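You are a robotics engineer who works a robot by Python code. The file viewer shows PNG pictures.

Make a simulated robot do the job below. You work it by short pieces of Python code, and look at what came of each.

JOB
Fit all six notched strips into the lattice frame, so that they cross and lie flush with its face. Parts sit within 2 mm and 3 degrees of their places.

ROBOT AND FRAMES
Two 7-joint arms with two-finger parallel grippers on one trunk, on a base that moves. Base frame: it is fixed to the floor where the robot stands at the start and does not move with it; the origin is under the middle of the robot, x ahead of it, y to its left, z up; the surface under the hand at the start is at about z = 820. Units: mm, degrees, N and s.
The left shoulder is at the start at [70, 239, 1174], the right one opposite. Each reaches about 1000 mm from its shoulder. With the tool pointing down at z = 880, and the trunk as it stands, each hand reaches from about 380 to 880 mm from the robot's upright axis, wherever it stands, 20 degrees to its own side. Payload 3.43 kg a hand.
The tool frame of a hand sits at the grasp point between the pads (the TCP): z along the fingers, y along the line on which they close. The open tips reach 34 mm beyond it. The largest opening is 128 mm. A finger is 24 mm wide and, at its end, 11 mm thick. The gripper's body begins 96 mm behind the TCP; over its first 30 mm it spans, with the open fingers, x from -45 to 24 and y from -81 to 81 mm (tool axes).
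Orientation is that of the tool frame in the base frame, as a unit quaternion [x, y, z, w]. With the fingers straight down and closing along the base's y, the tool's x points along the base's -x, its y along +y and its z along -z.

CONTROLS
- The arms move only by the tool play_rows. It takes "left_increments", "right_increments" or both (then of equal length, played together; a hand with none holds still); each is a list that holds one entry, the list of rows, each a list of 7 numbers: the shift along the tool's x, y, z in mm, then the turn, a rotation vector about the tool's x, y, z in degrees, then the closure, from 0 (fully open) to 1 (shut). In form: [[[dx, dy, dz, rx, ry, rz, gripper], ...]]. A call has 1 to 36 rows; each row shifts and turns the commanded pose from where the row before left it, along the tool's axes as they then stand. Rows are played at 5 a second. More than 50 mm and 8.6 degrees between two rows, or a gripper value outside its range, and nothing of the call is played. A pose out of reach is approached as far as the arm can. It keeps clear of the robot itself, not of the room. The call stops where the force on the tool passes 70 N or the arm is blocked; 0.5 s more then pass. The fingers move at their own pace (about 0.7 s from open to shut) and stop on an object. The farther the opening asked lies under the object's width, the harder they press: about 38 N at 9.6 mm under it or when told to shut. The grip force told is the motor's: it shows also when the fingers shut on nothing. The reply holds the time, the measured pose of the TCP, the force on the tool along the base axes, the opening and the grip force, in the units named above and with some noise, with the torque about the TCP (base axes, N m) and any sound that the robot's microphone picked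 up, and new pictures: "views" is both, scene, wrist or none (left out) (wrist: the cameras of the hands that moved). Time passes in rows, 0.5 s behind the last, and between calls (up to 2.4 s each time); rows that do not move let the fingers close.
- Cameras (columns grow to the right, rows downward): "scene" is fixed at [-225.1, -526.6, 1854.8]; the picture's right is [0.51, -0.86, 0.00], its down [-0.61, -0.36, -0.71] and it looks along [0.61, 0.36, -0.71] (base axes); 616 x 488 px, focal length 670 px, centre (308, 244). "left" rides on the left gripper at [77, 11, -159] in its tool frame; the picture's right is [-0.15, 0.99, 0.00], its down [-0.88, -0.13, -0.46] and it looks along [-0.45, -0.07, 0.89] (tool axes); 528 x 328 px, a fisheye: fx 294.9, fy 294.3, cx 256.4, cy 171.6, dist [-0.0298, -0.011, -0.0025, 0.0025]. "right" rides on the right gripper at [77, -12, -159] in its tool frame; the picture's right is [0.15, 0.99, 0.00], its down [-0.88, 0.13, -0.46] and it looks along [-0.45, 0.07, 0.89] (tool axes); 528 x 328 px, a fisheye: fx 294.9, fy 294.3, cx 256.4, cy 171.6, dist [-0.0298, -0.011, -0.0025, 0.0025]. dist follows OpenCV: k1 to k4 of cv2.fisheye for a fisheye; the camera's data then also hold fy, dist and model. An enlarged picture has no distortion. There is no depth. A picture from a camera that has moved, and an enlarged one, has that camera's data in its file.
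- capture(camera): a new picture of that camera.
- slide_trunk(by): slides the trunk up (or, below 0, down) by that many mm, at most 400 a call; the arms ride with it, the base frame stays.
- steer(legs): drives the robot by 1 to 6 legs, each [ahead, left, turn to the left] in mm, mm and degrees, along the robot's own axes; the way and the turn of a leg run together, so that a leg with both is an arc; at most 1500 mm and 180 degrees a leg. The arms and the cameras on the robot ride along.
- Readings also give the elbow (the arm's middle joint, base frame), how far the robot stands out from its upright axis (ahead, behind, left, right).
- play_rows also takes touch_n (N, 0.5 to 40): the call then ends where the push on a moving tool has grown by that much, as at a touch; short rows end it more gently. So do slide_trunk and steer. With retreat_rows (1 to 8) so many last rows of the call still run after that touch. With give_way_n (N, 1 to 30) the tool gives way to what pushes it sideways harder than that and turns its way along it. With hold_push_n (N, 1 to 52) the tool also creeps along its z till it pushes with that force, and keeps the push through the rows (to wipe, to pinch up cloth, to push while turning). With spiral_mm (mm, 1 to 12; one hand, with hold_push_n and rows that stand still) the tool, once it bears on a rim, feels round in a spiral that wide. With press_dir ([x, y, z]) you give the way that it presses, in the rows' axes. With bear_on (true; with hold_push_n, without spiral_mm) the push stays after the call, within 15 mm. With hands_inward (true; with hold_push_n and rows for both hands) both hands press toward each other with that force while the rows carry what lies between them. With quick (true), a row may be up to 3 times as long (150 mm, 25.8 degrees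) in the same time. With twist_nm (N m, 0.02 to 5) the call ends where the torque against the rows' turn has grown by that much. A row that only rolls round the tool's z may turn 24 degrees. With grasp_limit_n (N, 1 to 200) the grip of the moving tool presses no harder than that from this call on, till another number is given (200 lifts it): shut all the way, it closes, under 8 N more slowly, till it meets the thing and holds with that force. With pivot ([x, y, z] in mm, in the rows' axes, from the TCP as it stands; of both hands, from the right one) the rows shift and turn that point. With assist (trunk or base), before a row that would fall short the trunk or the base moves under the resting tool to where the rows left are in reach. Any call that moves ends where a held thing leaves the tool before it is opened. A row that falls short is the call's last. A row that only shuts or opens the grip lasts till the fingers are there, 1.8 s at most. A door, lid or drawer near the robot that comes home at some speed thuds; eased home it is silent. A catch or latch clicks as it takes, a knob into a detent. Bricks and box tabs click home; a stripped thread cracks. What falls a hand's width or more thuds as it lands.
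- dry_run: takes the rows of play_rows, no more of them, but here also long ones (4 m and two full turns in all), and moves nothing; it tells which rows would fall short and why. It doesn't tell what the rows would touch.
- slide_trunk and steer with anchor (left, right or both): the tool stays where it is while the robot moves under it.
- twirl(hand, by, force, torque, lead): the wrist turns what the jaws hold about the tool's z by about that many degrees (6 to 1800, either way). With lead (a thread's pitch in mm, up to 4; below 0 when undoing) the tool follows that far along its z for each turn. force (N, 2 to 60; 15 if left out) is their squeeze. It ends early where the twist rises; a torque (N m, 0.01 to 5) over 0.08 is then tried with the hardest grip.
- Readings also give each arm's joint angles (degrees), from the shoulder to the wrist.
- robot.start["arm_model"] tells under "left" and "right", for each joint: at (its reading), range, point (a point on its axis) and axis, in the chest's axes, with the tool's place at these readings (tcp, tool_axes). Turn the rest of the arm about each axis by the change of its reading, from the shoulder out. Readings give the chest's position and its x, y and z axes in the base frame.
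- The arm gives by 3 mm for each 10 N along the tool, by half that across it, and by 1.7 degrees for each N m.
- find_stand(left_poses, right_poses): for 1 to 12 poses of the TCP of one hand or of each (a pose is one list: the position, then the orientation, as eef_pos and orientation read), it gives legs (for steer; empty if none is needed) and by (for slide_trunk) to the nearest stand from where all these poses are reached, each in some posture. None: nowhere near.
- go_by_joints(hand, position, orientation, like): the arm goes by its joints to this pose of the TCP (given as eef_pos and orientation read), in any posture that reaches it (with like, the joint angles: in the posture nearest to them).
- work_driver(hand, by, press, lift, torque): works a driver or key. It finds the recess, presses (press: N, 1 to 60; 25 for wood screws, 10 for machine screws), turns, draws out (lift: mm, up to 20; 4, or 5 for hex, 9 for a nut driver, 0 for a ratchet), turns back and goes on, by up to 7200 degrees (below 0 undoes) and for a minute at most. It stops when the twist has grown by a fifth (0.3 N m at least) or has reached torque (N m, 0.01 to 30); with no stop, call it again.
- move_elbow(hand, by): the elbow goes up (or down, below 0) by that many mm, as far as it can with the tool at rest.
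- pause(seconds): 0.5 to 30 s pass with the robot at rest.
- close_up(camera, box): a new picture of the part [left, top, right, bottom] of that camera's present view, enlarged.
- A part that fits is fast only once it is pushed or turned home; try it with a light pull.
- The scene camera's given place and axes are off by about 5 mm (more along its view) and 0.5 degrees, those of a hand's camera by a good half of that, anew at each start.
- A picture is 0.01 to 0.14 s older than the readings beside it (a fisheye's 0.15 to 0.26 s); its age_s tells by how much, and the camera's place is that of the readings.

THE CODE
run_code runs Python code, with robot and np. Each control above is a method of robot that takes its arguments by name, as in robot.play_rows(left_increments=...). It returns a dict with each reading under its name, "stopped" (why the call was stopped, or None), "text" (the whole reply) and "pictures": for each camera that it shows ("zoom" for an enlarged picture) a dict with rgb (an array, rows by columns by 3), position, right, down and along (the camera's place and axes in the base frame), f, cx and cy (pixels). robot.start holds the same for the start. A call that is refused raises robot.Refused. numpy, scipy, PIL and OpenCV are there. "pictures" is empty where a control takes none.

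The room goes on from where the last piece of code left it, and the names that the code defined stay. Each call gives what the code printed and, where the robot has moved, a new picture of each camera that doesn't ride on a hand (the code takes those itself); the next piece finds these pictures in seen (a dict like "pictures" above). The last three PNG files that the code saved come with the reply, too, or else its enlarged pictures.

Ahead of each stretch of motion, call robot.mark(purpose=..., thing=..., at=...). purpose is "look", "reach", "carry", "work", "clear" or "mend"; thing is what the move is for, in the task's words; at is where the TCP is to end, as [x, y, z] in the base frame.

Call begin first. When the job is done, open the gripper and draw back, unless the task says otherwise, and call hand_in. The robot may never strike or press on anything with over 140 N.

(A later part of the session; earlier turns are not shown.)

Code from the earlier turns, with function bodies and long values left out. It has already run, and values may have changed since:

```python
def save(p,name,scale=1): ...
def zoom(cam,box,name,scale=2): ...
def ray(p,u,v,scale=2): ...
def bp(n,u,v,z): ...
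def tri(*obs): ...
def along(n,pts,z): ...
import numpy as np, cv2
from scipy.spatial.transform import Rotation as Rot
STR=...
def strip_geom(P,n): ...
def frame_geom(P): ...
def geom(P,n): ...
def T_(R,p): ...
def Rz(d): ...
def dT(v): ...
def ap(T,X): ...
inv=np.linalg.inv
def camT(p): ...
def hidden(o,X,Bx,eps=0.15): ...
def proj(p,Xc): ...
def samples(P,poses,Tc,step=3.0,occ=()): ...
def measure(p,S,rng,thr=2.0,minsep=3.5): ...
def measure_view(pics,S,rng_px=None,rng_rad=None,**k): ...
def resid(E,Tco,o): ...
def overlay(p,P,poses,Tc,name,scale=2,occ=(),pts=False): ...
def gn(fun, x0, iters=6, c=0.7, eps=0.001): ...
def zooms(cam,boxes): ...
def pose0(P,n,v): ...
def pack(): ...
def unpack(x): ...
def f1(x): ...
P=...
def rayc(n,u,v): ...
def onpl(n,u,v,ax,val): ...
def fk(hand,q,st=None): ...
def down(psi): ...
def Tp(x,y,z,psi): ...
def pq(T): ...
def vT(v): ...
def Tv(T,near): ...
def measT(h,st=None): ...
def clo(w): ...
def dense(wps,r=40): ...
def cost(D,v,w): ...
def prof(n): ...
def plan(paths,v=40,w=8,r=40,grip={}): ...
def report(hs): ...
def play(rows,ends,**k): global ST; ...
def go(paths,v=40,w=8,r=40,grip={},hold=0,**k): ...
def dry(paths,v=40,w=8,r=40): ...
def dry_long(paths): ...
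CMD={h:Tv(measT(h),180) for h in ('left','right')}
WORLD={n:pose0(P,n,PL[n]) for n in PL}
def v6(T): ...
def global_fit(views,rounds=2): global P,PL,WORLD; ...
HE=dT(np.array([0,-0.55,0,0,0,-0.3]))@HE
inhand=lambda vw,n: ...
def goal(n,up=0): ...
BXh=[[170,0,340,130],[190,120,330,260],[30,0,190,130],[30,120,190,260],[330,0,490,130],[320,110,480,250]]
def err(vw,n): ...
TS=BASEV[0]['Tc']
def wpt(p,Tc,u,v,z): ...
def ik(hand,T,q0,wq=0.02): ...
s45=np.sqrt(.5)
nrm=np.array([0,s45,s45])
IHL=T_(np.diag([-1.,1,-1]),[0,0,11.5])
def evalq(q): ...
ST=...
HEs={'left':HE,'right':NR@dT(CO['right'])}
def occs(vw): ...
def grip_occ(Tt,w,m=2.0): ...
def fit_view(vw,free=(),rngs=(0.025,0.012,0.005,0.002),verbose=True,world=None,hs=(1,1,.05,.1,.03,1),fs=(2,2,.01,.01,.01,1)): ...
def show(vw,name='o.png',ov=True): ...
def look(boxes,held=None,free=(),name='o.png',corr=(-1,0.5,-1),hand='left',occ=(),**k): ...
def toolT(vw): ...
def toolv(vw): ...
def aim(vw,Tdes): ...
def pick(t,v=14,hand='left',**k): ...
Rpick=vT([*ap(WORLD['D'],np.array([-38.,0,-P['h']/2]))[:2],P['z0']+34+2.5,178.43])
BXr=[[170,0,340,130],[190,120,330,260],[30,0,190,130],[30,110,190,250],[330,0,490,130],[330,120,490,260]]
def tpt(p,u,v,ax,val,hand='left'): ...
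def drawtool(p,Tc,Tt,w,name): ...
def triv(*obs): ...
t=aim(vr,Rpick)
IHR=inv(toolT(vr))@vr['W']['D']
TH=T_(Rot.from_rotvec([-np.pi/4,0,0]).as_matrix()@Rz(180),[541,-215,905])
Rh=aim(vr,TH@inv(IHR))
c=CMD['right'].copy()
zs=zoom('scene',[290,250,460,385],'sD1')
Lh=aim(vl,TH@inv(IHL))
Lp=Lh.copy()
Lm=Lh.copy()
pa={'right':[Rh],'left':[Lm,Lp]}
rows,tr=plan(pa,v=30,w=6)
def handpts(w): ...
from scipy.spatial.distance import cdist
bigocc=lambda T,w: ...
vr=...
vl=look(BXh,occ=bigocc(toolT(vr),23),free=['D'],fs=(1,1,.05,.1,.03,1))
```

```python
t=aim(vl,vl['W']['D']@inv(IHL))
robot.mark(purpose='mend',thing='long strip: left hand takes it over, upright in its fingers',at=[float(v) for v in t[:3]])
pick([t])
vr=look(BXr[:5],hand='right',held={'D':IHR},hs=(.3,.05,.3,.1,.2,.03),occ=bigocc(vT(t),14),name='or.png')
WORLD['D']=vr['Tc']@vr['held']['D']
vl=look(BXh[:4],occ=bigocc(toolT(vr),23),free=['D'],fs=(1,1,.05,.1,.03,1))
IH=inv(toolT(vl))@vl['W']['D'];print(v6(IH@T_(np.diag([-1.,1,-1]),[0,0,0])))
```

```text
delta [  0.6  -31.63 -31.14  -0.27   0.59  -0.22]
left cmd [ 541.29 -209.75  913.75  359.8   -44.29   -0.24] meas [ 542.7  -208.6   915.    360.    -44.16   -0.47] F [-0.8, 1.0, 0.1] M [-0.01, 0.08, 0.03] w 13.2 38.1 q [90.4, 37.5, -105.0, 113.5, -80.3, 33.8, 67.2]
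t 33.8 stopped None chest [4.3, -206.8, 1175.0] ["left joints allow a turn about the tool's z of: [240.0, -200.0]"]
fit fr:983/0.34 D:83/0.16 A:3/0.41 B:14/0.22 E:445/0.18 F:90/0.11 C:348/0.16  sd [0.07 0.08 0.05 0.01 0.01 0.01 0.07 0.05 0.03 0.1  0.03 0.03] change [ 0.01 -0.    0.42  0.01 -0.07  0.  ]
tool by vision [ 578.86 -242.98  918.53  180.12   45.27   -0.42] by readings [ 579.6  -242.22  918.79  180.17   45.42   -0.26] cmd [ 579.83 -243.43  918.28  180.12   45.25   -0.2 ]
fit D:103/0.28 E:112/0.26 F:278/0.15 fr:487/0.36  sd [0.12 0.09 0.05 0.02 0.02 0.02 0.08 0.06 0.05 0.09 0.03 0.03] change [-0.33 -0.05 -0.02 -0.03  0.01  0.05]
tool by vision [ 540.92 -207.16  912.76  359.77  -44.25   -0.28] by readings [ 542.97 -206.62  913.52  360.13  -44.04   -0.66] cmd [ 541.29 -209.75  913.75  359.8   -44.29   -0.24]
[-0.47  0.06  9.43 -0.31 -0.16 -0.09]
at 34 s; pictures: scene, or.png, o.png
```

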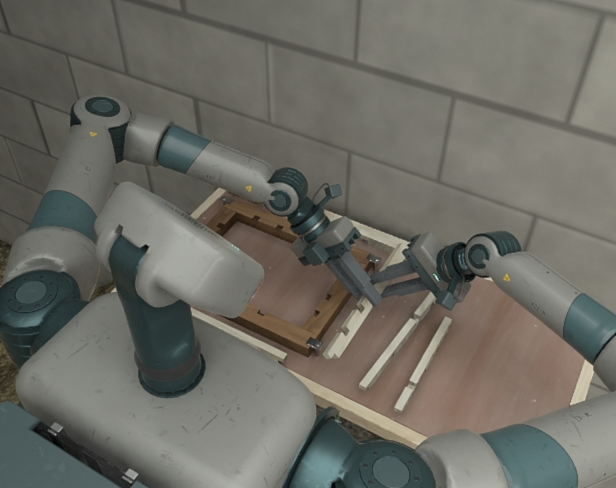

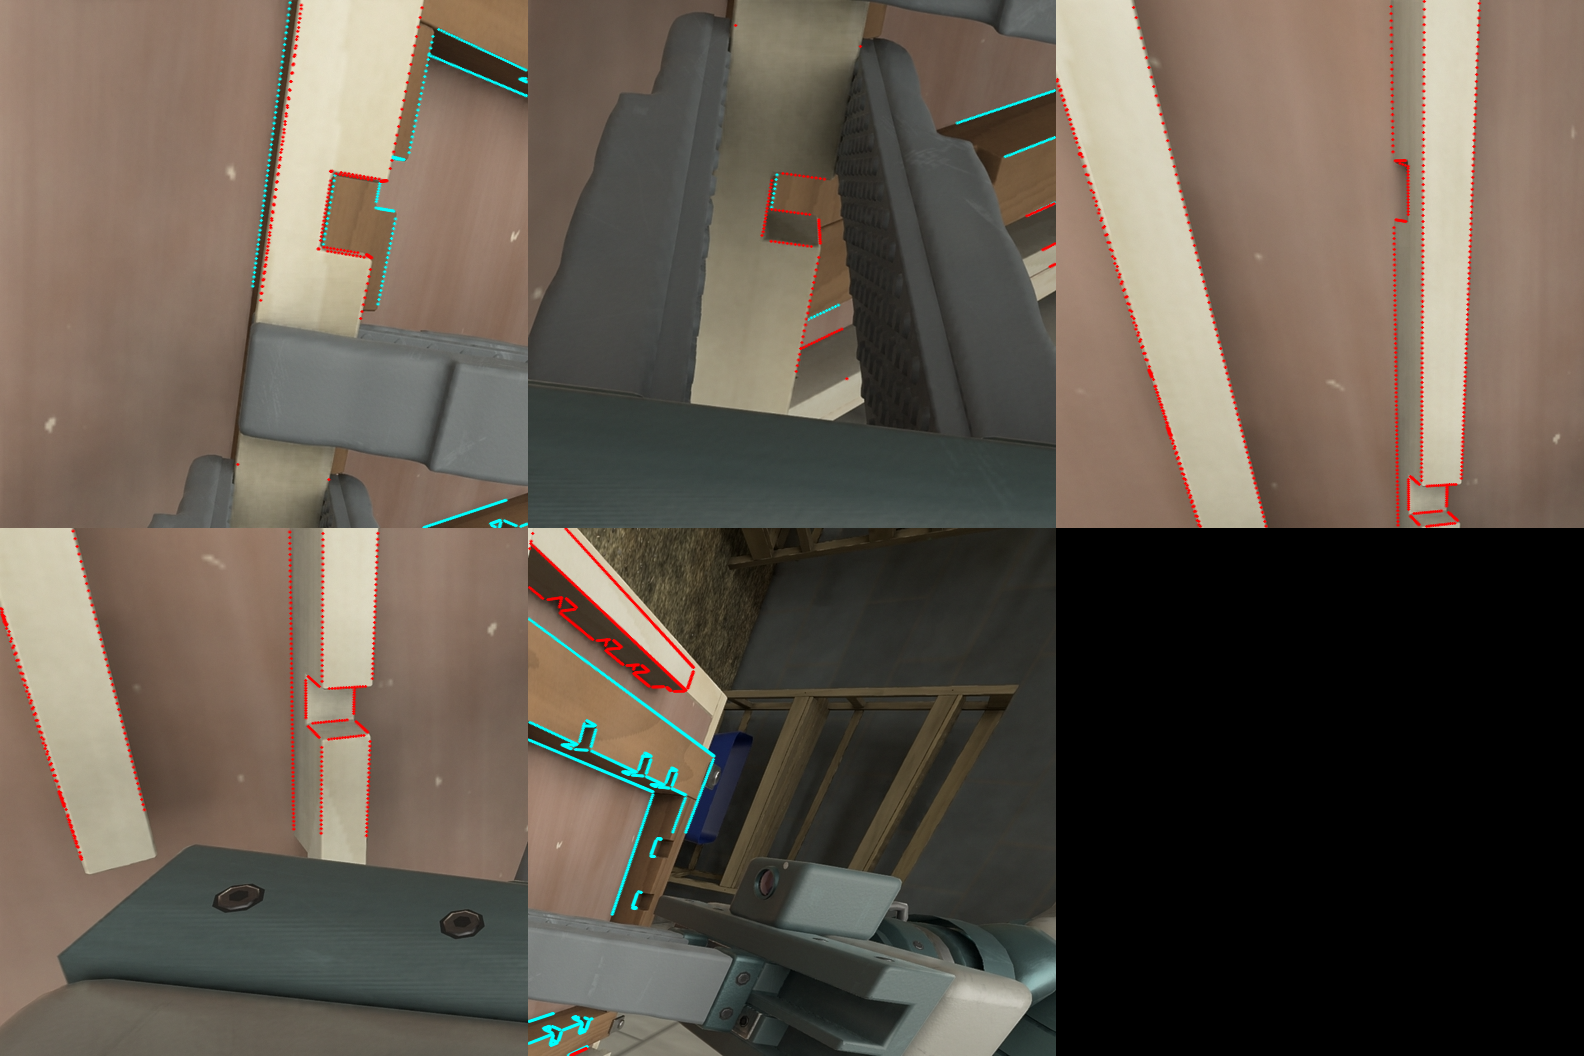

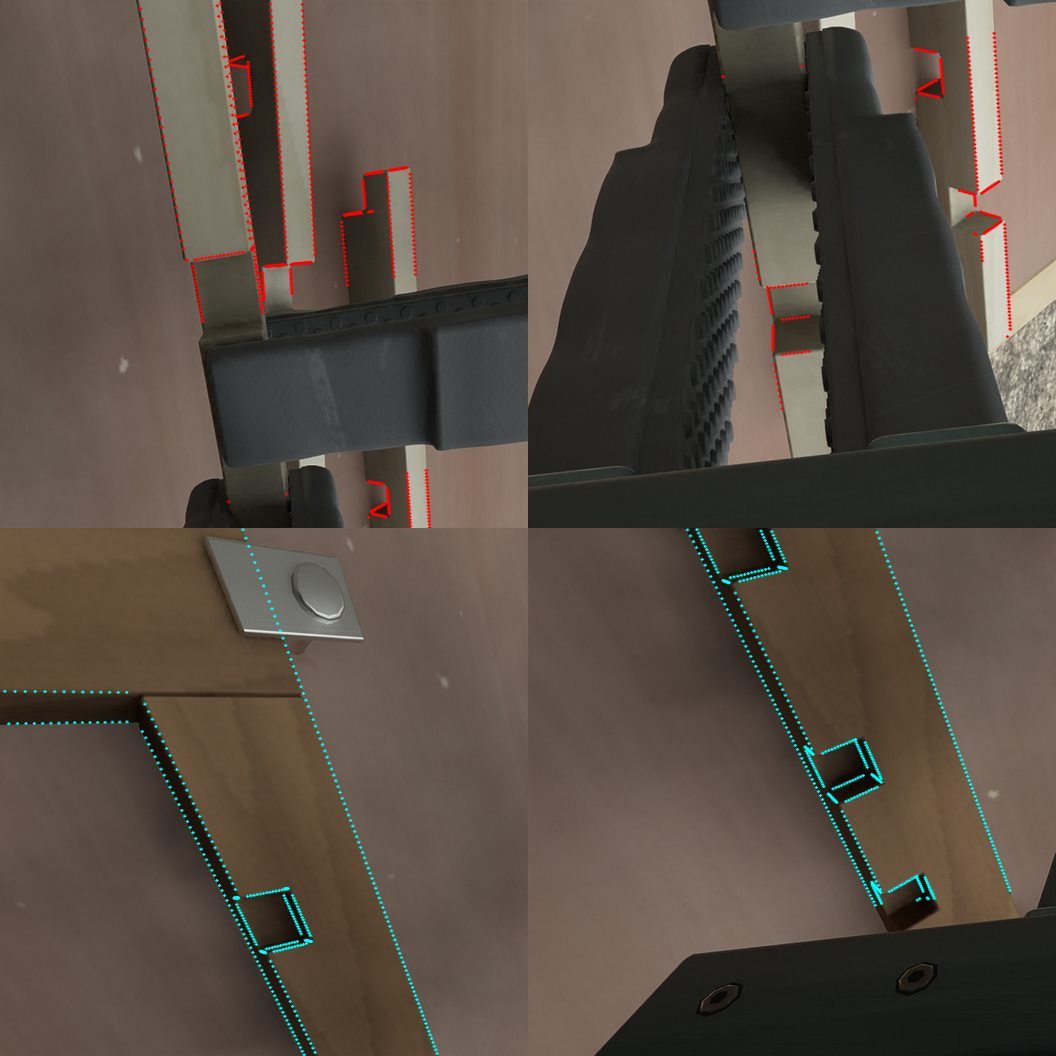

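```python
c=CMD['right'].copy();back=c.copy();back[:3]+=np.array([0,-s45,s45])*90
park=[520,-590,1060,180,25,0]
robot.mark(purpose='clear',thing='right hand, from the long strip',at=park[:3])
rows,tr=plan({'right':[back,park]},grip={'right':clo(45)})
rows['right']=[[0,0,0,0,0,0,clo(45)]]+rows['right']
print(robot.dry_run(right_increments=[rows['right']])['text'])
play(rows,{'right':tr['right'][-1]});report(['left'])
assert not ST['stopped'] and ST['left_width']>12
def err(vw,n):
    e=v6(inv(goal(n))@vw['Tc']@vw['held'][n]);L=P['L'+STR[n][0]]/2
    print(n,'err along/across/up',e[:3],'rot',e[3:],'across at ends',np.array([e[1]-L*np.radians(e[5]),e[1]+L*np.radians(e[5])]));return e
OFF=np.array([0.8,-2.0,0,0,0,0])
hv=Tv(goal('D',28)@inv(IH),270)+OFF
robot.mark(purpose='carry',thing='first long strip, into the middle long slot of the frame',at=[543,17,857])
go({'left':[[542,-120,922,335,-20,0],[hv[0],hv[1],912,*hv[3:]],hv]},r=[40,(40,20)],v=30,w=6,hold=1)
assert not ST['stopped']
vw=look(BXh,held={'D':IH});err(vw,'D')
zs=zoom('scene',[215,215,365,334],'sD1')
overlay(zs,P,{**WORLD,'D':vw['Tc']@vw['held']['D']},TS,'sD1.png');
```

```text
every row is in reach
right cmd [ 520. -590. 1060.  180.   25.    0.] meas [ 519.7  -591.8  1057.7   180.12   25.07    0.14] F [-0.4, -0.7, 0.0] M [0.04, 0.01, -0.01] w 44.6 0.1 q [95.5, 72.6, -80.7, 106.1, -63.8, 88.8, -143.6]
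t 37.3 stopped None chest [5.6, -208.8, 1172.7] ["right joints allow a turn about the tool's z of: [320.0, -30.0]"]
left cmd [ 541.29 -209.75  913.75  359.8   -44.29   -0.24] meas [ 542.8  -208.9   915.9   360.    -44.05   -0.59] F [-0.1, 0.2, 0.2] M [0.0, -0.02, 0.02] w 13.1 38.0 q [91.1, 37.3, -105.6, 113.4, -79.6, 33.4, 66.8]
t 37.3 stopped None chest [5.6, -208.8, 1172.7] ["right joints allow a turn about the tool's z of: [320.0, -30.0]"]
left cmd [543.74  14.37 885.98 270.15  -0.16  -0.31] meas [544.8   14.7  887.4  270.32   0.08  -0.57] F [0.1, 0.1, 0.3] M [0.0, -0.02, 0.02] w 13.1 38.1 q [103.6, 42.8, -116.6, 115.2, -88.8, 70.0, -19.5]
t 42.1 stopped None chest [3.6, -207.8, 1173.2] ["left joints allow a turn about the tool's z of: [150.0, -190.0]"]
fit D:172/0.29 fr:1322/0.35 B:253/0.37 A:234/0.10 C:430/0.28  sd [0.06 0.06 0.02 0.01 0.01 0.01 0.04 0.03 0.05 0.08 0.03 0.02] change [-0.11  0.24 -0.03  0.08  0.01  0.12]
tool by vision [544.9   15.24 886.33 270.14   0.15  -0.57] by readings [546.61  14.31 887.31 270.43   0.04  -0.72] cmd [543.74  14.37 885.98 270.15  -0.16  -0.31]
D err along/across/up [-1.21 -1.77 28.31] rot [-0.18 -0.3   0.11] across at ends [-2.07 -1.46]
at 42 s; pictures: scene, o.png, sD1.png
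```

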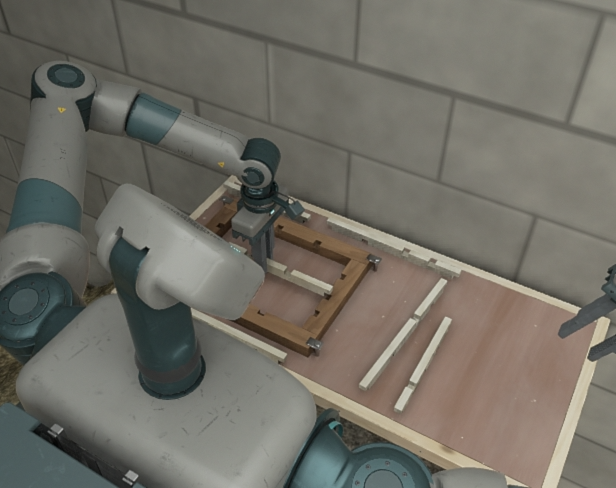

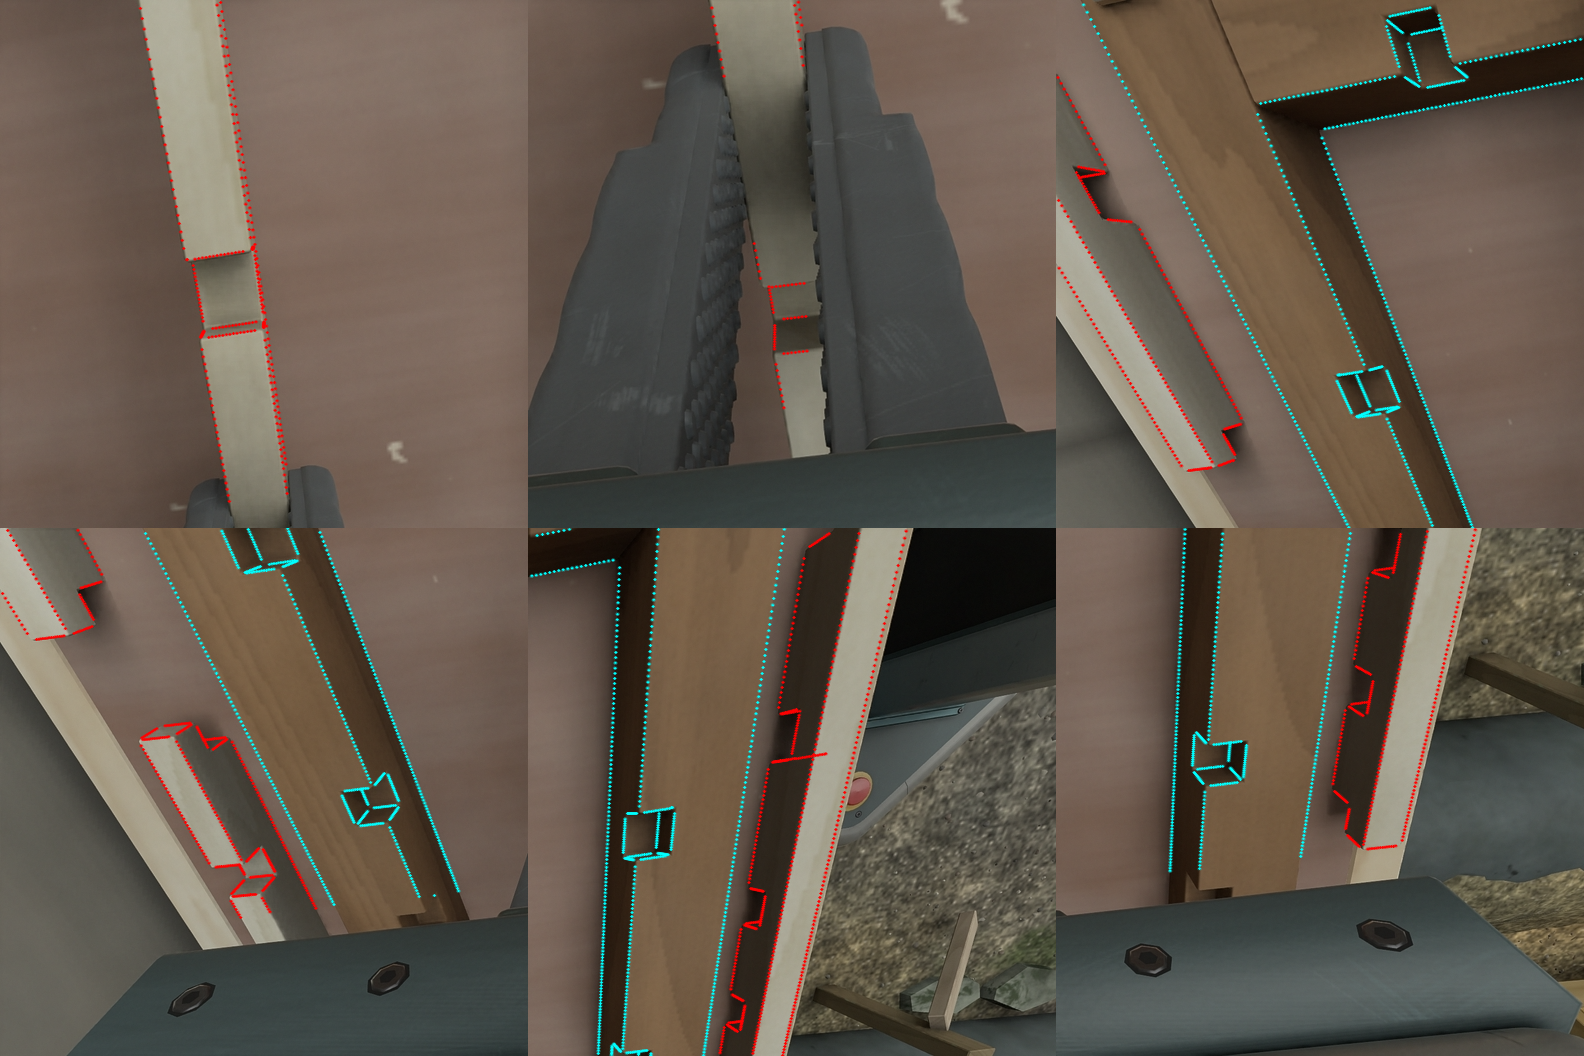

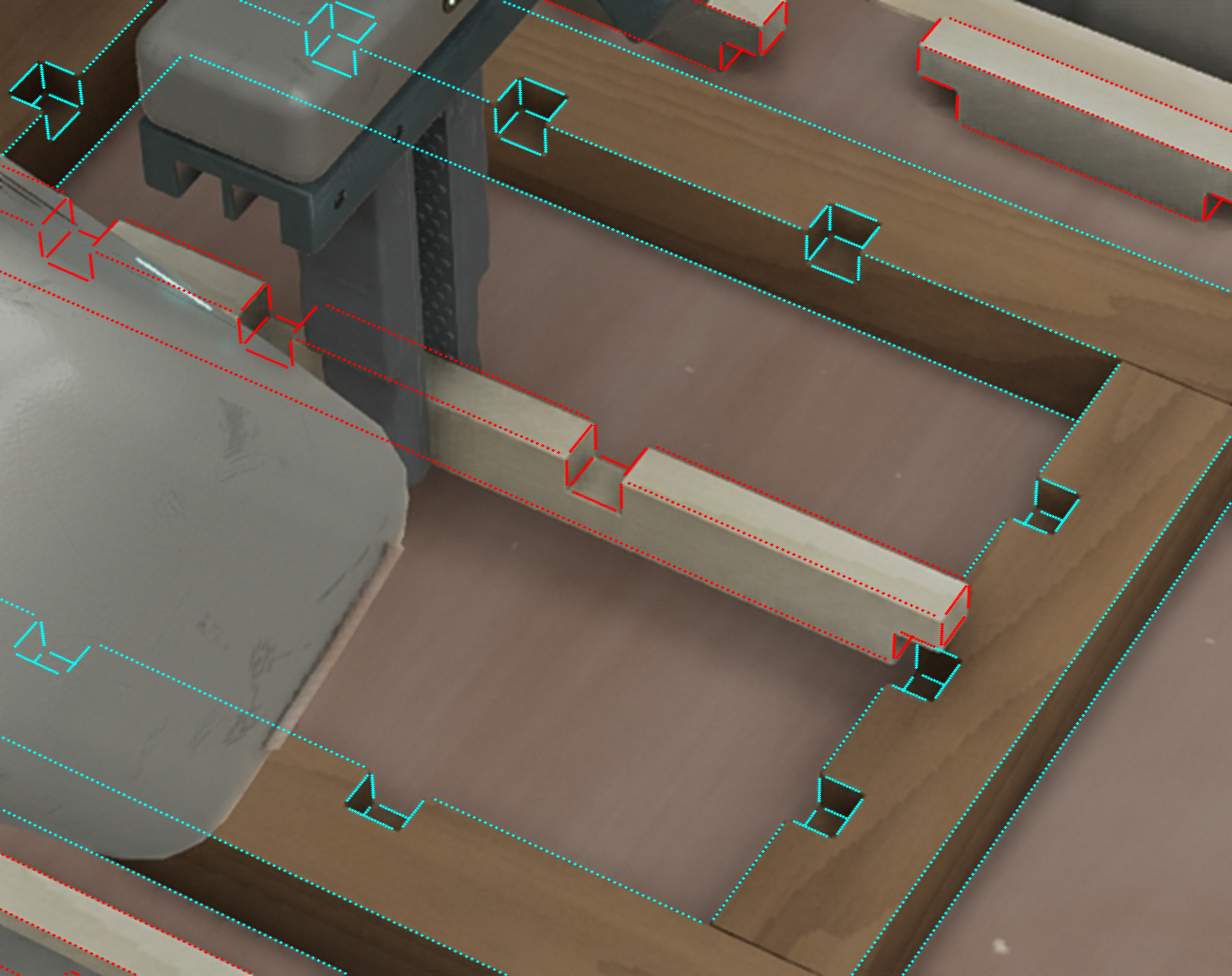

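```python
inhand=lambda vw,n: HE@vw['held'][n]
def lower(vw,n,ups,v=4,touch=8,hold=1,**k):
    ih=inhand(vw,n);wp=[aim(vw,goal(n,u)@inv(ih)) for u in ups]
    return go({'left':wp},v=v,r=1,hold=hold,touch_n=touch,**k)
lower(vw,'D',[26,14.5])
vw=look(BXh,held={'D':IH});e=err(vw,'D')
```

```text
delta [-1.74  1.25 -2.31 -0.11 -0.3   0.17]
delta [ -1.74   1.25 -13.81  -0.11  -0.3    0.17]
left cmd [542.    15.63 872.17 270.04  -0.46  -0.14] meas [542.3   15.6  874.   270.4   -0.57  -0.24] F [0.3, -0.3, -0.3] M [0.0, -0.01, 0.01] w 13.1 38.0 q [102.1, 43.4, -116.9, 115.1, -90.0, 68.9, -19.7]
t 43.8 stopped None chest [3.7, -207.8, 1173.2] ["left joints allow a turn about the tool's z of: [150.0, -190.0]"]
fit D:160/0.33 fr:1225/0.37 B:170/0.45 A:210/0.17 C:473/0.34  sd [0.06 0.06 0.02 0.01 0.01 0.01 0.04 0.03 0.05 0.09 0.03 0.02] change [-0.11  0.22 -0.03  0.03  0.01  0.12]
tool by vision [542.33  17.53 873.14 270.16  -0.5   -0.37] by readings [543.18  16.78 873.62 270.4   -0.57  -0.44] cmd [542.    15.63 872.17 270.04  -0.46  -0.14]
D err along/across/up [ 0.99  0.81 15.12] rot [-0.02  0.35  0.13] across at ends [0.46 1.16]
at 44 s; pictures: scene, o.png
```

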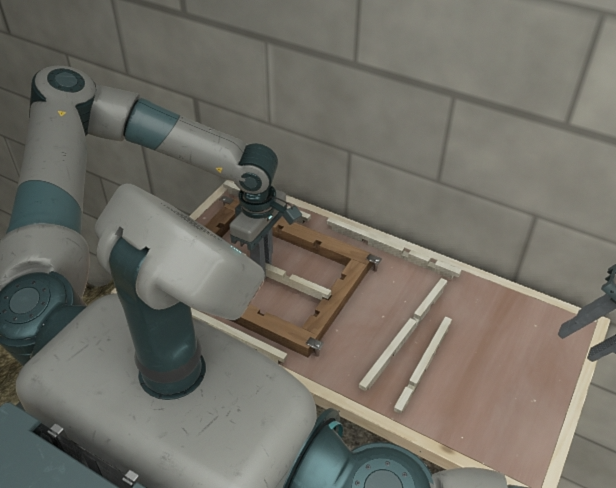

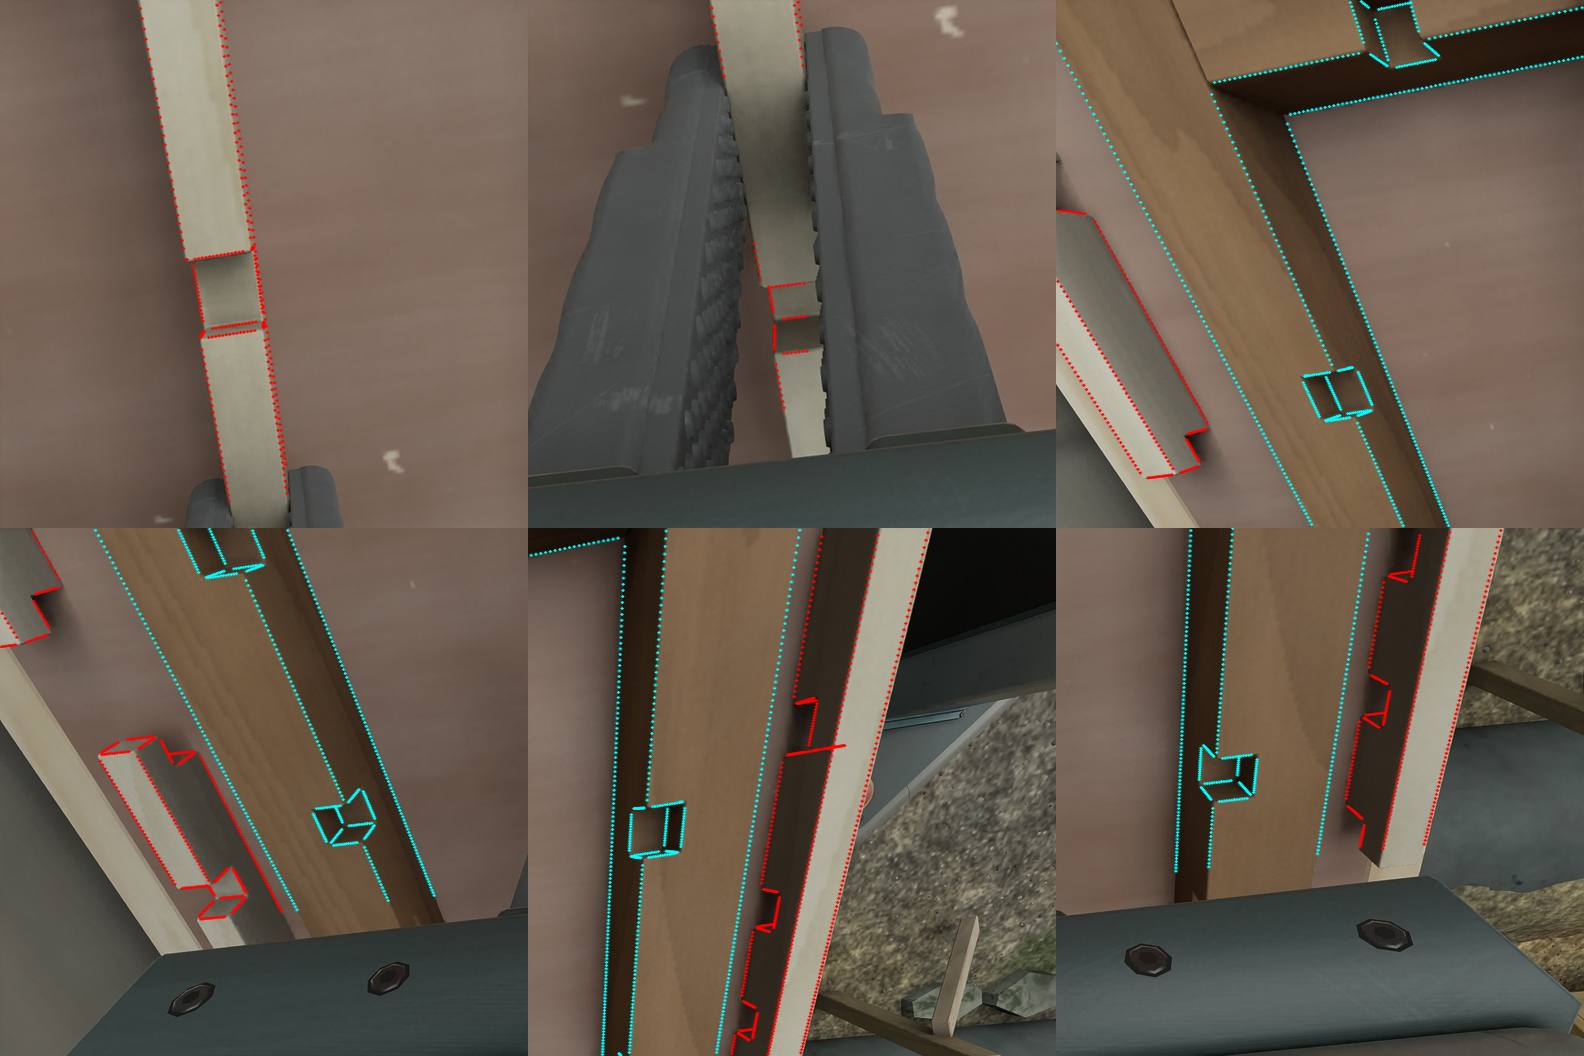

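```python
def lower(vw,n,ups,v=4,touch=8,hold=1,gain=0.8,**k):
    ih=inhand(vw,n);c=CMD['left'].copy();g=np.array([gain,gain,1,gain,gain,gain])
    wp=[c+(aim(vw,goal(n,u)@inv(ih))-c)*g for u in ups]
    return go({'left':wp},v=v,r=1,hold=hold,touch_n=touch,**k)
robot.mark(purpose='work',thing='first long strip: press it home',at=[543,17,857])
lower(vw,'D',[14,-4],v=3,touch=10,hold=2,gain=0.75)
vw=look(BXh,held={'D':IH});e=err(vw,'D')
zs=zoom('scene',[260,250,362,331],'sD1')
overlay(zs,P,{**WORLD,'D':vw['Tc']@vw['held']['D']},TS,'sD2.png');
```

```text
delta [ 0.82 -1.05 -1.12 -0.13  0.35  0.02]
delta [  0.82  -1.05 -19.12  -0.13   0.35   0.02]
left cmd [543.1   15.   858.9  270.16  -0.16  -0.  ] meas [543.1   15.   858.9  270.16  -0.16  -0.  ] F [0.3, -0.2, 0.6] M [-0.04, 0.03, 0.01] w 13.1 37.9 q [100.6, 42.7, -117.1, 114.4, -91.1, 68.4, -19.7]
t 46.3 stopped stopped in row 10 (left hand): the force on the tool changed by as much as was asked; the commanded pose now lies on the row's line, as far along as the tool got chest [3.6, -207.8, 1173.1] ["left joints allow a turn about the tool's z of: [150.0, -190.0]", "stopped in row 10 (left hand): the force on the tool changed by as much as was asked; the commanded pose now lies on the row's line, as far along as the tool got"]
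fit D:153/0.30 fr:1141/0.32 B:103/0.53 A:177/0.18 C:416/0.27  sd [0.06 0.05 0.02 0.01 0.01 0.01 0.04 0.03 0.05 0.09 0.03 0.02] change [-0.11  0.22 -0.03  0.    0.01  0.2 ]
tool by vision [543.05  16.36 858.66 269.9   -0.13  -0.09] by readings [543.81  16.27 859.07 270.22  -0.21  -0.22] cmd [543.1   15.   858.9  270.16  -0.16  -0.  ]
D err along/across/up [-0.12  0.15  0.65] rot [ 0.22 -0.02 -0.05] across at ends [0.28 0.02]
at 46 s; pictures: scene, o.png, sD1.png, sD2.png
```

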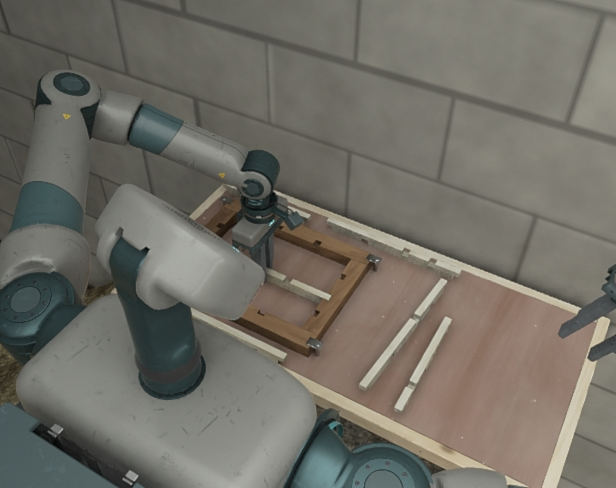

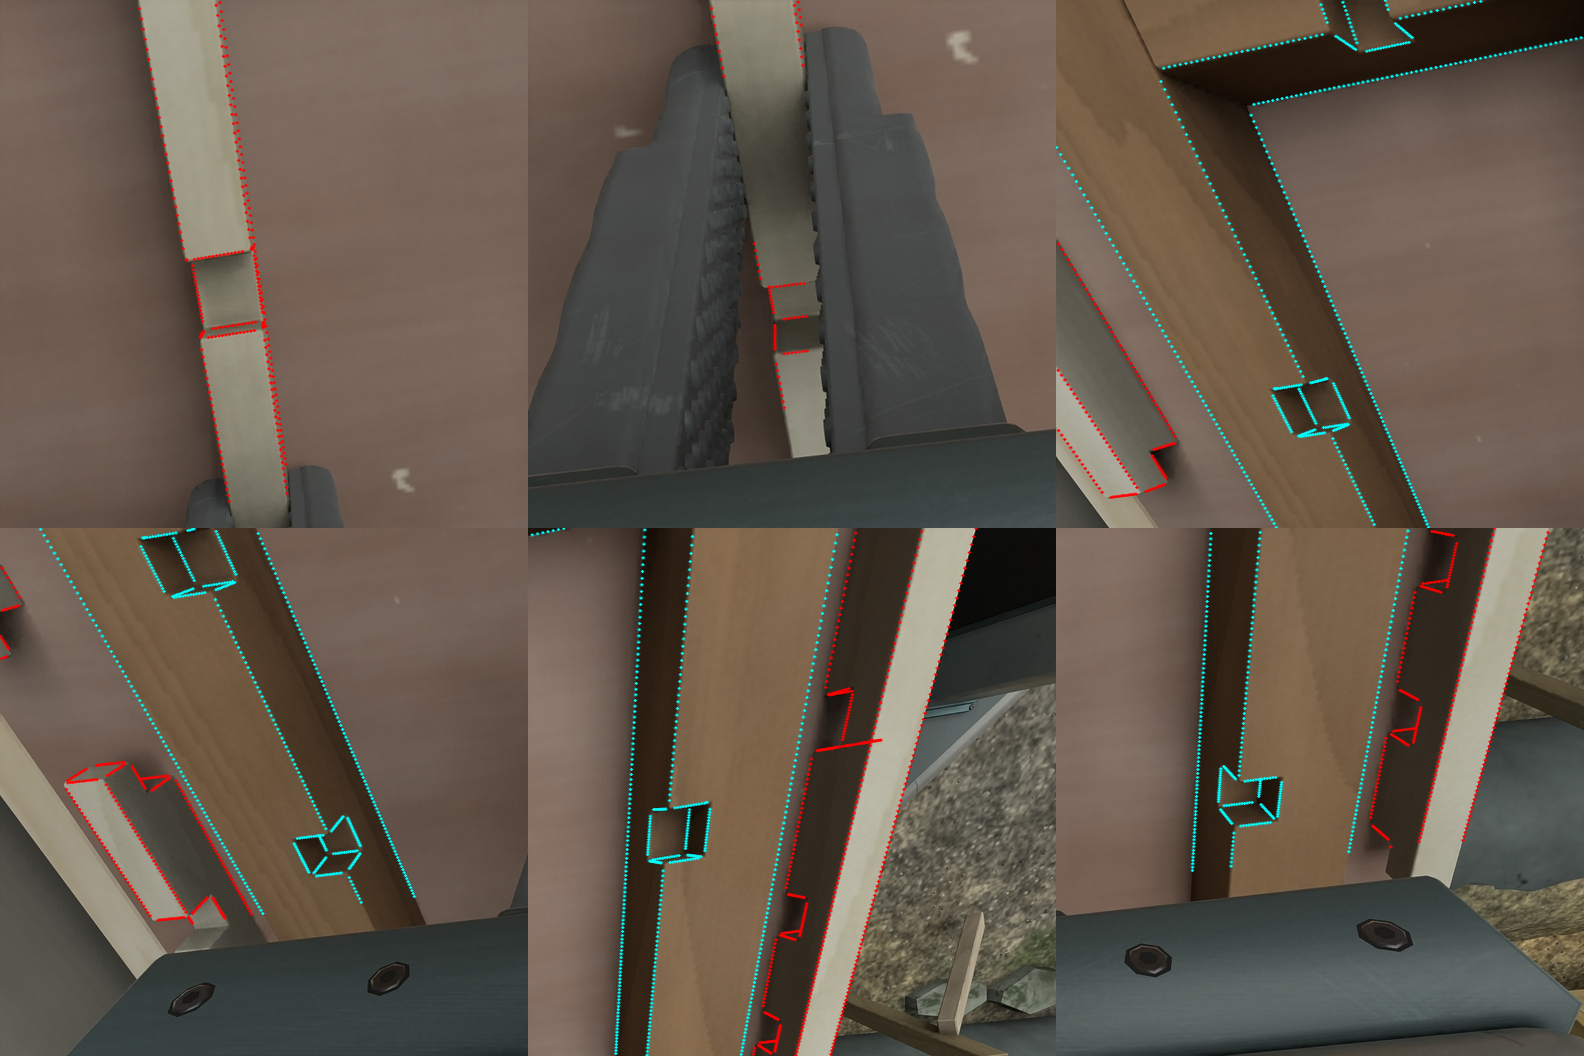

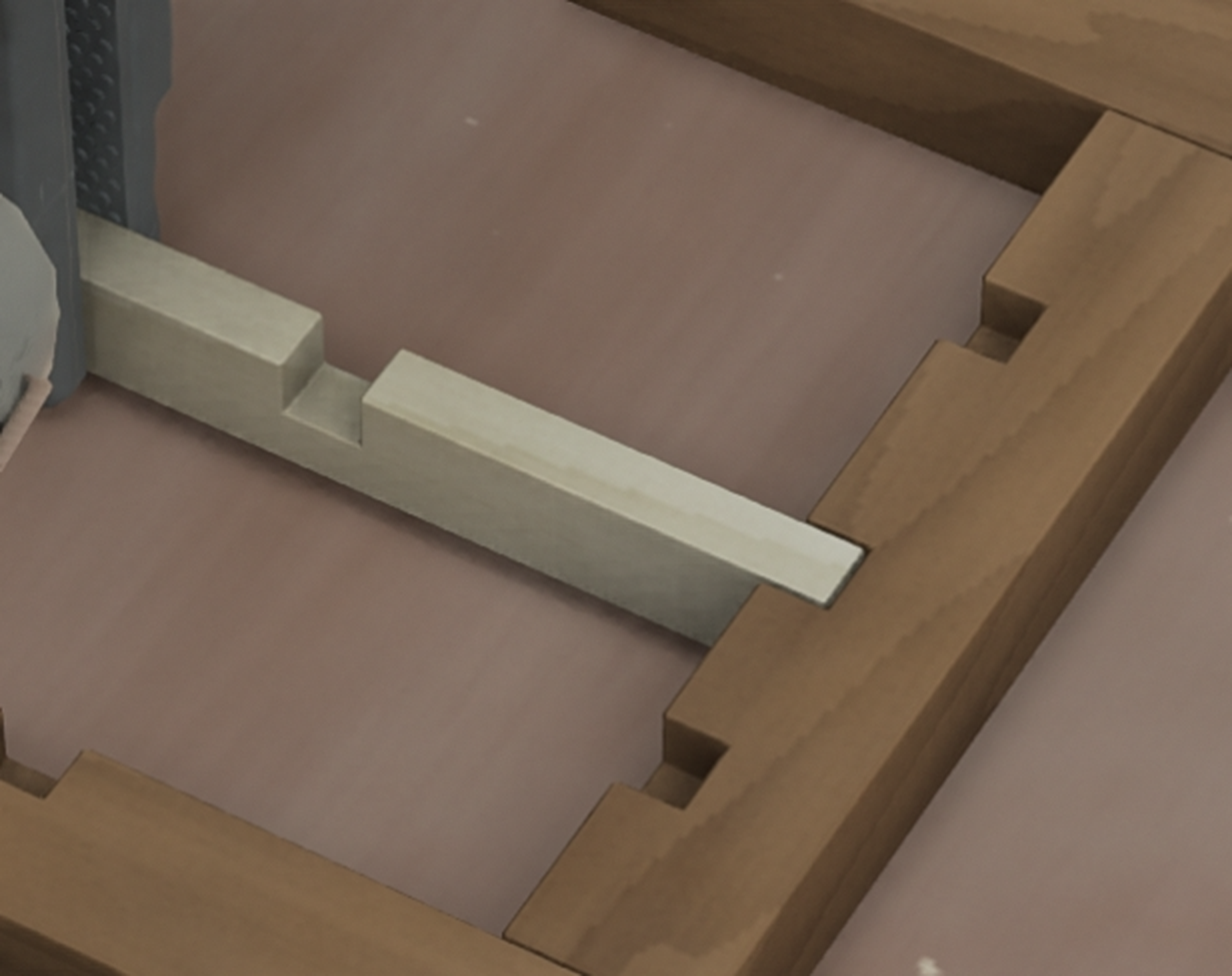

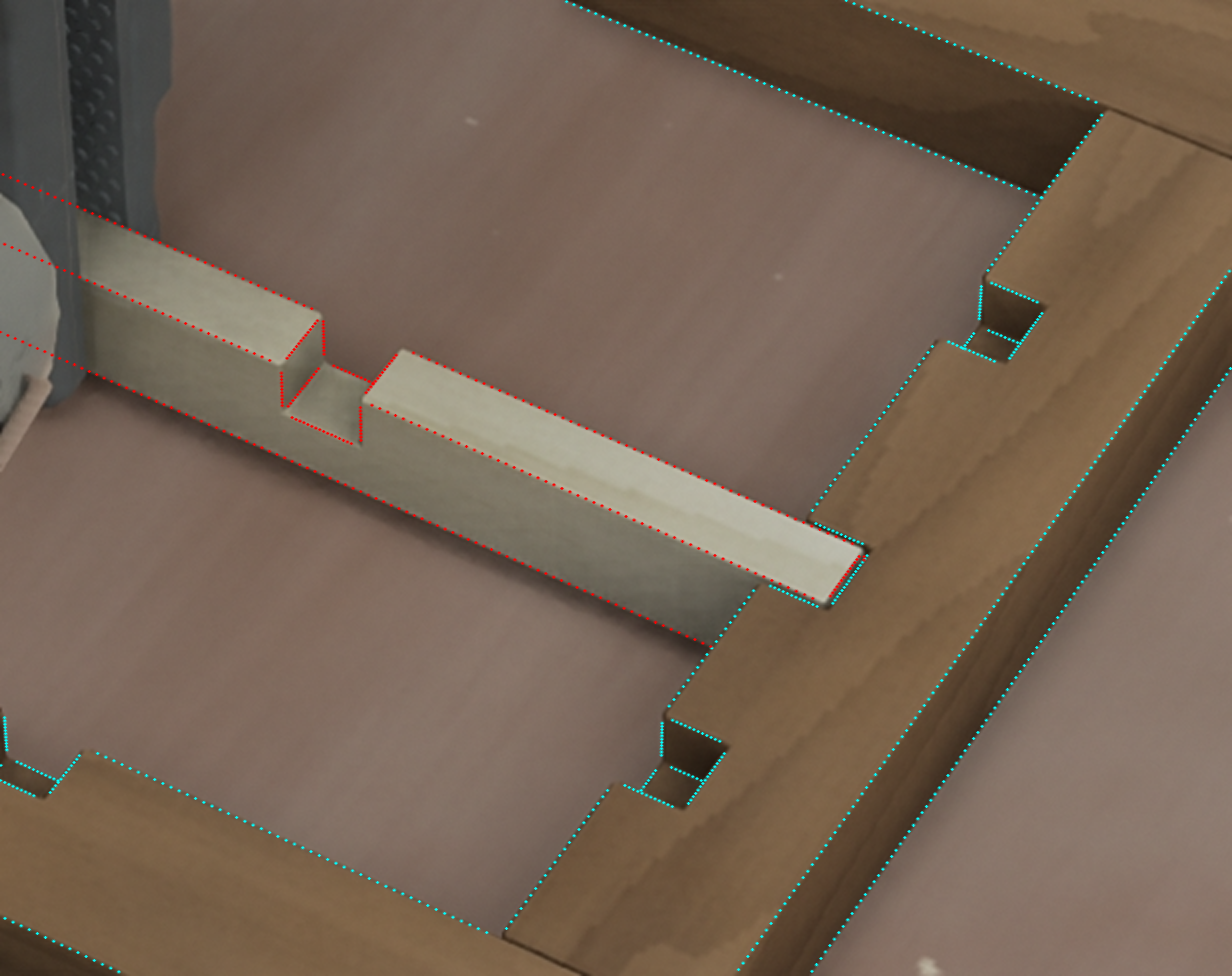

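```python
WORLD['D']=goal('D',-0.3)
FL=T_(np.diag([1.,-1,-1]),[0,0,0])
def graspT(n,lx,psi,tilt=0,tip=3.0):
    # tool pose whose closing plane passes through the strip's middle; tips 'tip' mm over the table
    T=WORLD[n];yaw=np.degrees(np.arctan2(T[1,0],T[0,0]));yaw=psi+(yaw-psi+90)%180-90
    mid=ap(T,np.array([lx,0,-P['h']/2]));ax=T[:3,0]*np.sign(T[1,0]) if tilt else np.zeros(3)
    R=Rot.from_rotvec(ax*np.radians(tilt)).as_matrix()@down(yaw)
    return T_(R,mid-R[:,2]*(34-(P['h']/2-tip)))
def leave(wps,r,w_open=30,w_next=34,v=40,w=8):
    c=CMD['left'].copy()
    rows,tr=plan({'left':wps},r=r,v=v,w=w,grip={'left':lambda x,i: clo(w_open) if i<3 else clo(w_next)})
    rows['left']=[[0,0,0,0,0,0,clo(w_open)]]+rows['left']+[[0,0,0,0,0,0,clo(w_next)]]
    print(len(rows['left']),robot.dry_run(left_increments=[rows['left']])['text'])
    hp=np.concatenate([ap(vT(a),np.vstack([handpts(34),[[105,35,-160],[105,-15,-160],[-75,20,-130],[-75,-20,-130]]])) for a in tr['left']]);print('hand x max',hp[:,0].max())
    return rows,{'left':tr['left'][-1]}
GA=graspT('A',14,270,-3);ga=Tv(GA,270);print(ga)
c=CMD['left'].copy();OFF=np.array([0,-1.5,-0.5,0,0,0])
pre=ga+OFF+[-4,0,32,0,0,0]
rows,ends=leave([c+[0,0,58,0,0,0],pre+[-2,0,28,0,0,0],pre],r=[(24,50),(50,22)],w_open=34)
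rows1={'left':rows['left'][:1]};rows2={'left':rows['left'][1:]}
robot.mark(purpose='clear',thing='first long strip',at=[float(v) for v in c[:3]])
play(rows1,{'left':c})
robot.mark(purpose='reach',thing='short strip at the far left',at=[float(v) for v in ga[:3]])
play(rows2,ends)
vw=look(BXh,free=['D'],fs=(1,1,1,1,.3,.3));print('D',v6(inv(goal('D'))@vw['W']['D']))
```

```text
[732.88 119.05 856.55 269.25  -0.04  -3.  ]
12 every row is in reach
hand x max 789.3538700163498
left cmd [543.1   15.   858.9  270.16  -0.16  -0.  ] meas [543.2   15.1  858.4  270.16  -0.16  -0.  ] F [-0.1, 0.5, -0.1] M [0.01, 0.04, -0.04] w 33.9 0.0 q [100.5, 42.7, -117.1, 114.3, -91.1, 68.4, -19.7]
t 47.0 stopped None chest [3.7, -207.8, 1173.2] ["left joints allow a turn about the tool's z of: [150.0, -190.0]"]
left cmd [728.88 117.55 888.05 269.25  -0.04  -3.  ] meas [730.3  118.7  890.3  269.51  -0.34  -2.92] F [-0.3, -0.6, 0.4] M [0.03, -0.02, -0.01] w 33.9 0.0 q [97.7, 38.6, -112.0, 74.7, -81.0, 72.2, -56.4]
t 49.6 stopped None chest [5.3, -208.5, 1173.3] ["left joints allow a turn about the tool's z of: [110.0, -230.0]"]
fit fr:822/0.31 A:376/0.26 B:19/0.77 D:458/0.09  sd [0.08 0.17 0.06 0.04 0.02 0.01 0.12 0.3  0.38 0.13 0.12 0.1 ] change [ 0.39  0.51 -0.55 -0.33 -0.   -0.03]
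tool by vision [729.54 119.36 889.66 269.31  -0.27  -2.98] by readings [730.6  119.07 891.18 269.55  -0.34  -3.25] cmd [728.88 117.55 888.05 269.25  -0.04  -3.  ]
D [ 0.39  0.51 -0.85 -0.33 -0.   -0.03]
at 50 s; pictures: scene, o.png
```

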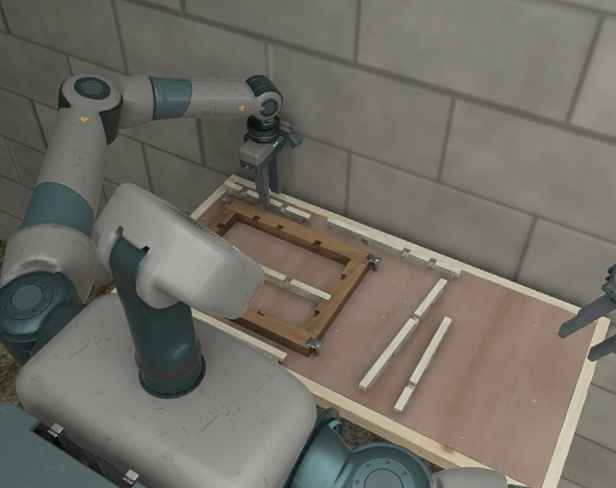

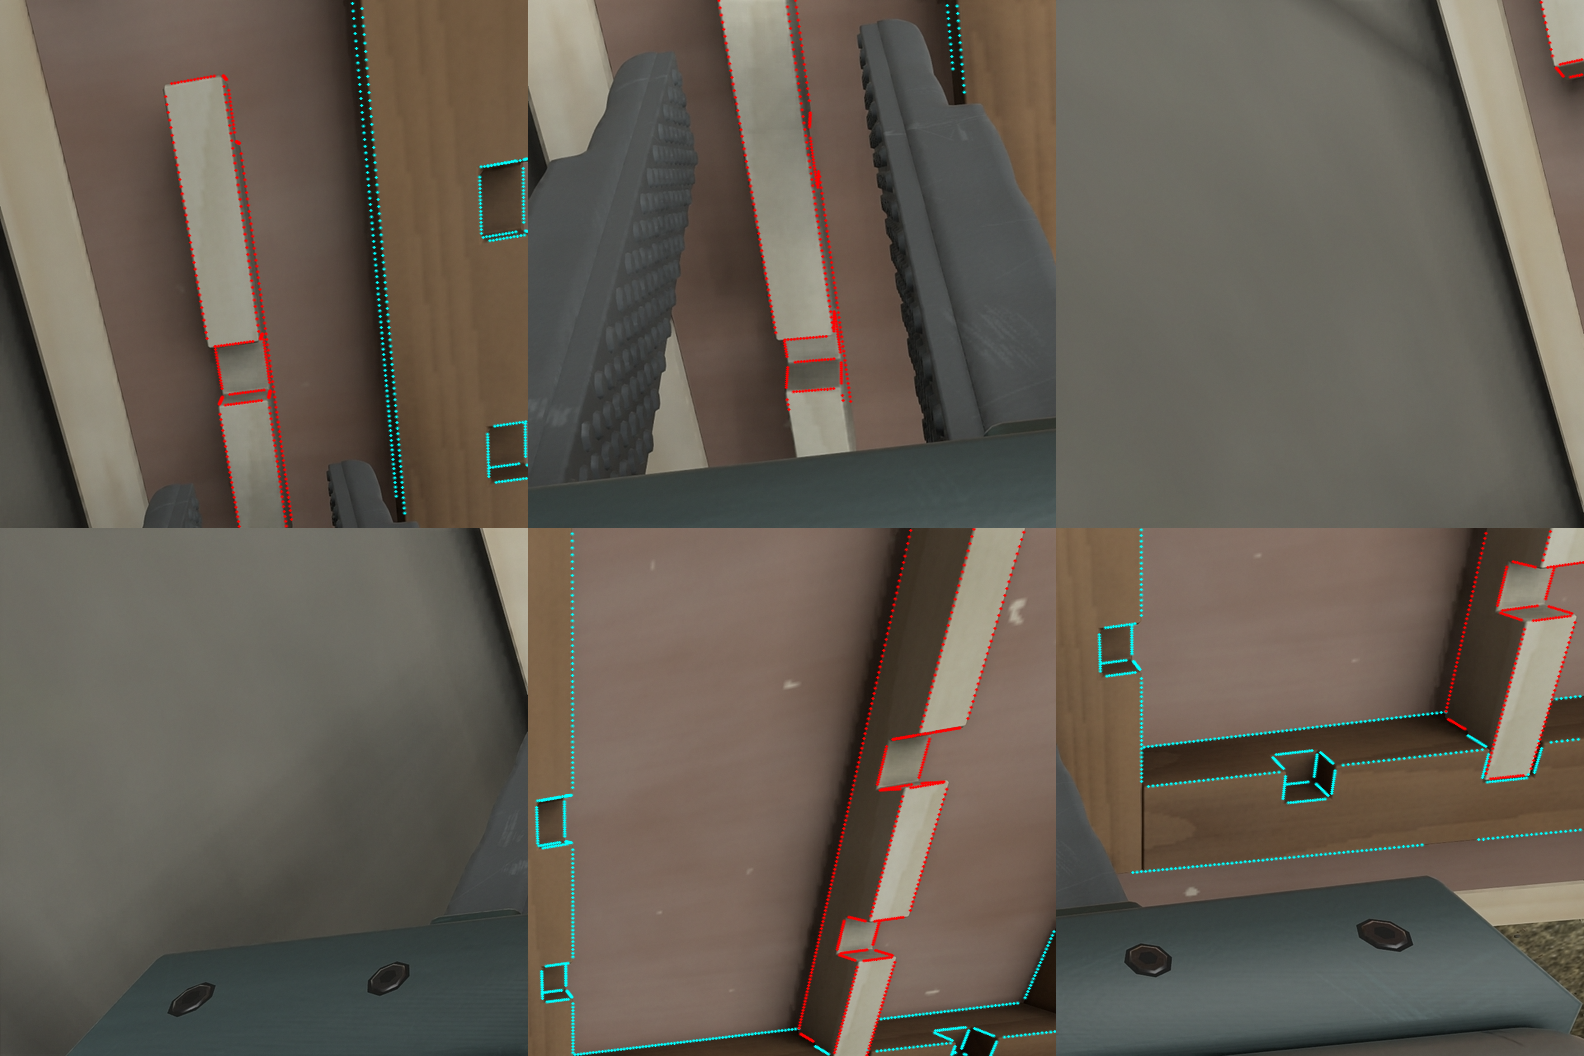

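```python
p=vw['pics'][2]
for u,v in [(290,12),(375,68)]:
    d=vw['Tc'][:3,:3]@np.array([(u+.5-p['cx'])/p['f'],(v+.5-p['cy'])/p['f'],1]);o=vw['Tc'][:3,3];print('joint',o+d*(-38.2-o[1])/d[1])
print('table edge',wpt(p,vw['Tc'],458,300,820))
t=aim(vw,GA)
pick([t+[-1,0,16,0,0,0],t],v=12)
vw=look(BXh,free=['A'],fs=(2,2,.3,3,.02,1))
print('A moved',v6(inv(WORLD['A'])@vw['W']['A']))
IH=inv(toolT(vw))@vw['W']['A'];print(v6(IH@FL))
zs=zoom('scene',[220,165,322,246],'sD1');overlay(zs,P,vw['W'],TS,'sD1.png');
```

```text
joint [805.71 -38.2  858.8 ]
joint [804.5  -38.2  815.79]
table edge [797.27  36.76 820.  ]
delta [  3.35  -0.31 -33.11  -0.06   0.23  -0.02]
left cmd [732.23 117.25 854.94 269.19   0.19  -3.02] meas [733.2  118.3  855.6  269.19  -0.1   -3.16] F [-0.3, -0.6, 0.2] M [0.02, 0.0, 0.0] w 13.0 38.0 q [94.5, 37.5, -112.2, 72.6, -82.3, 69.8, -57.1]
t 51.5 stopped None chest [5.3, -208.5, 1173.3] ["left joints allow a turn about the tool's z of: [110.0, -230.0]"]
fit fr:592/0.35 A:179/0.26 B:19/0.59 D:237/0.20  sd [0.07 0.13 0.09 0.03 0.02 0.02 0.06 0.05 0.17 0.13 0.02 0.03] change [ 0.18  0.15  0.28  1.92 -0.   -0.03]
tool by vision [733.63 118.67 855.76 268.98   0.1   -3.24] by readings [733.57 119.45 854.68 269.33  -0.11  -3.2 ] cmd [732.23 117.25 854.94 269.19   0.19  -3.02]
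A moved [ 0.18  0.13  0.29  1.92 -0.   -0.03]
[-14.17   0.08  12.78  -1.32   0.15  -0.24]
at 52 s; pictures: scene, o.png, sD1.png
```

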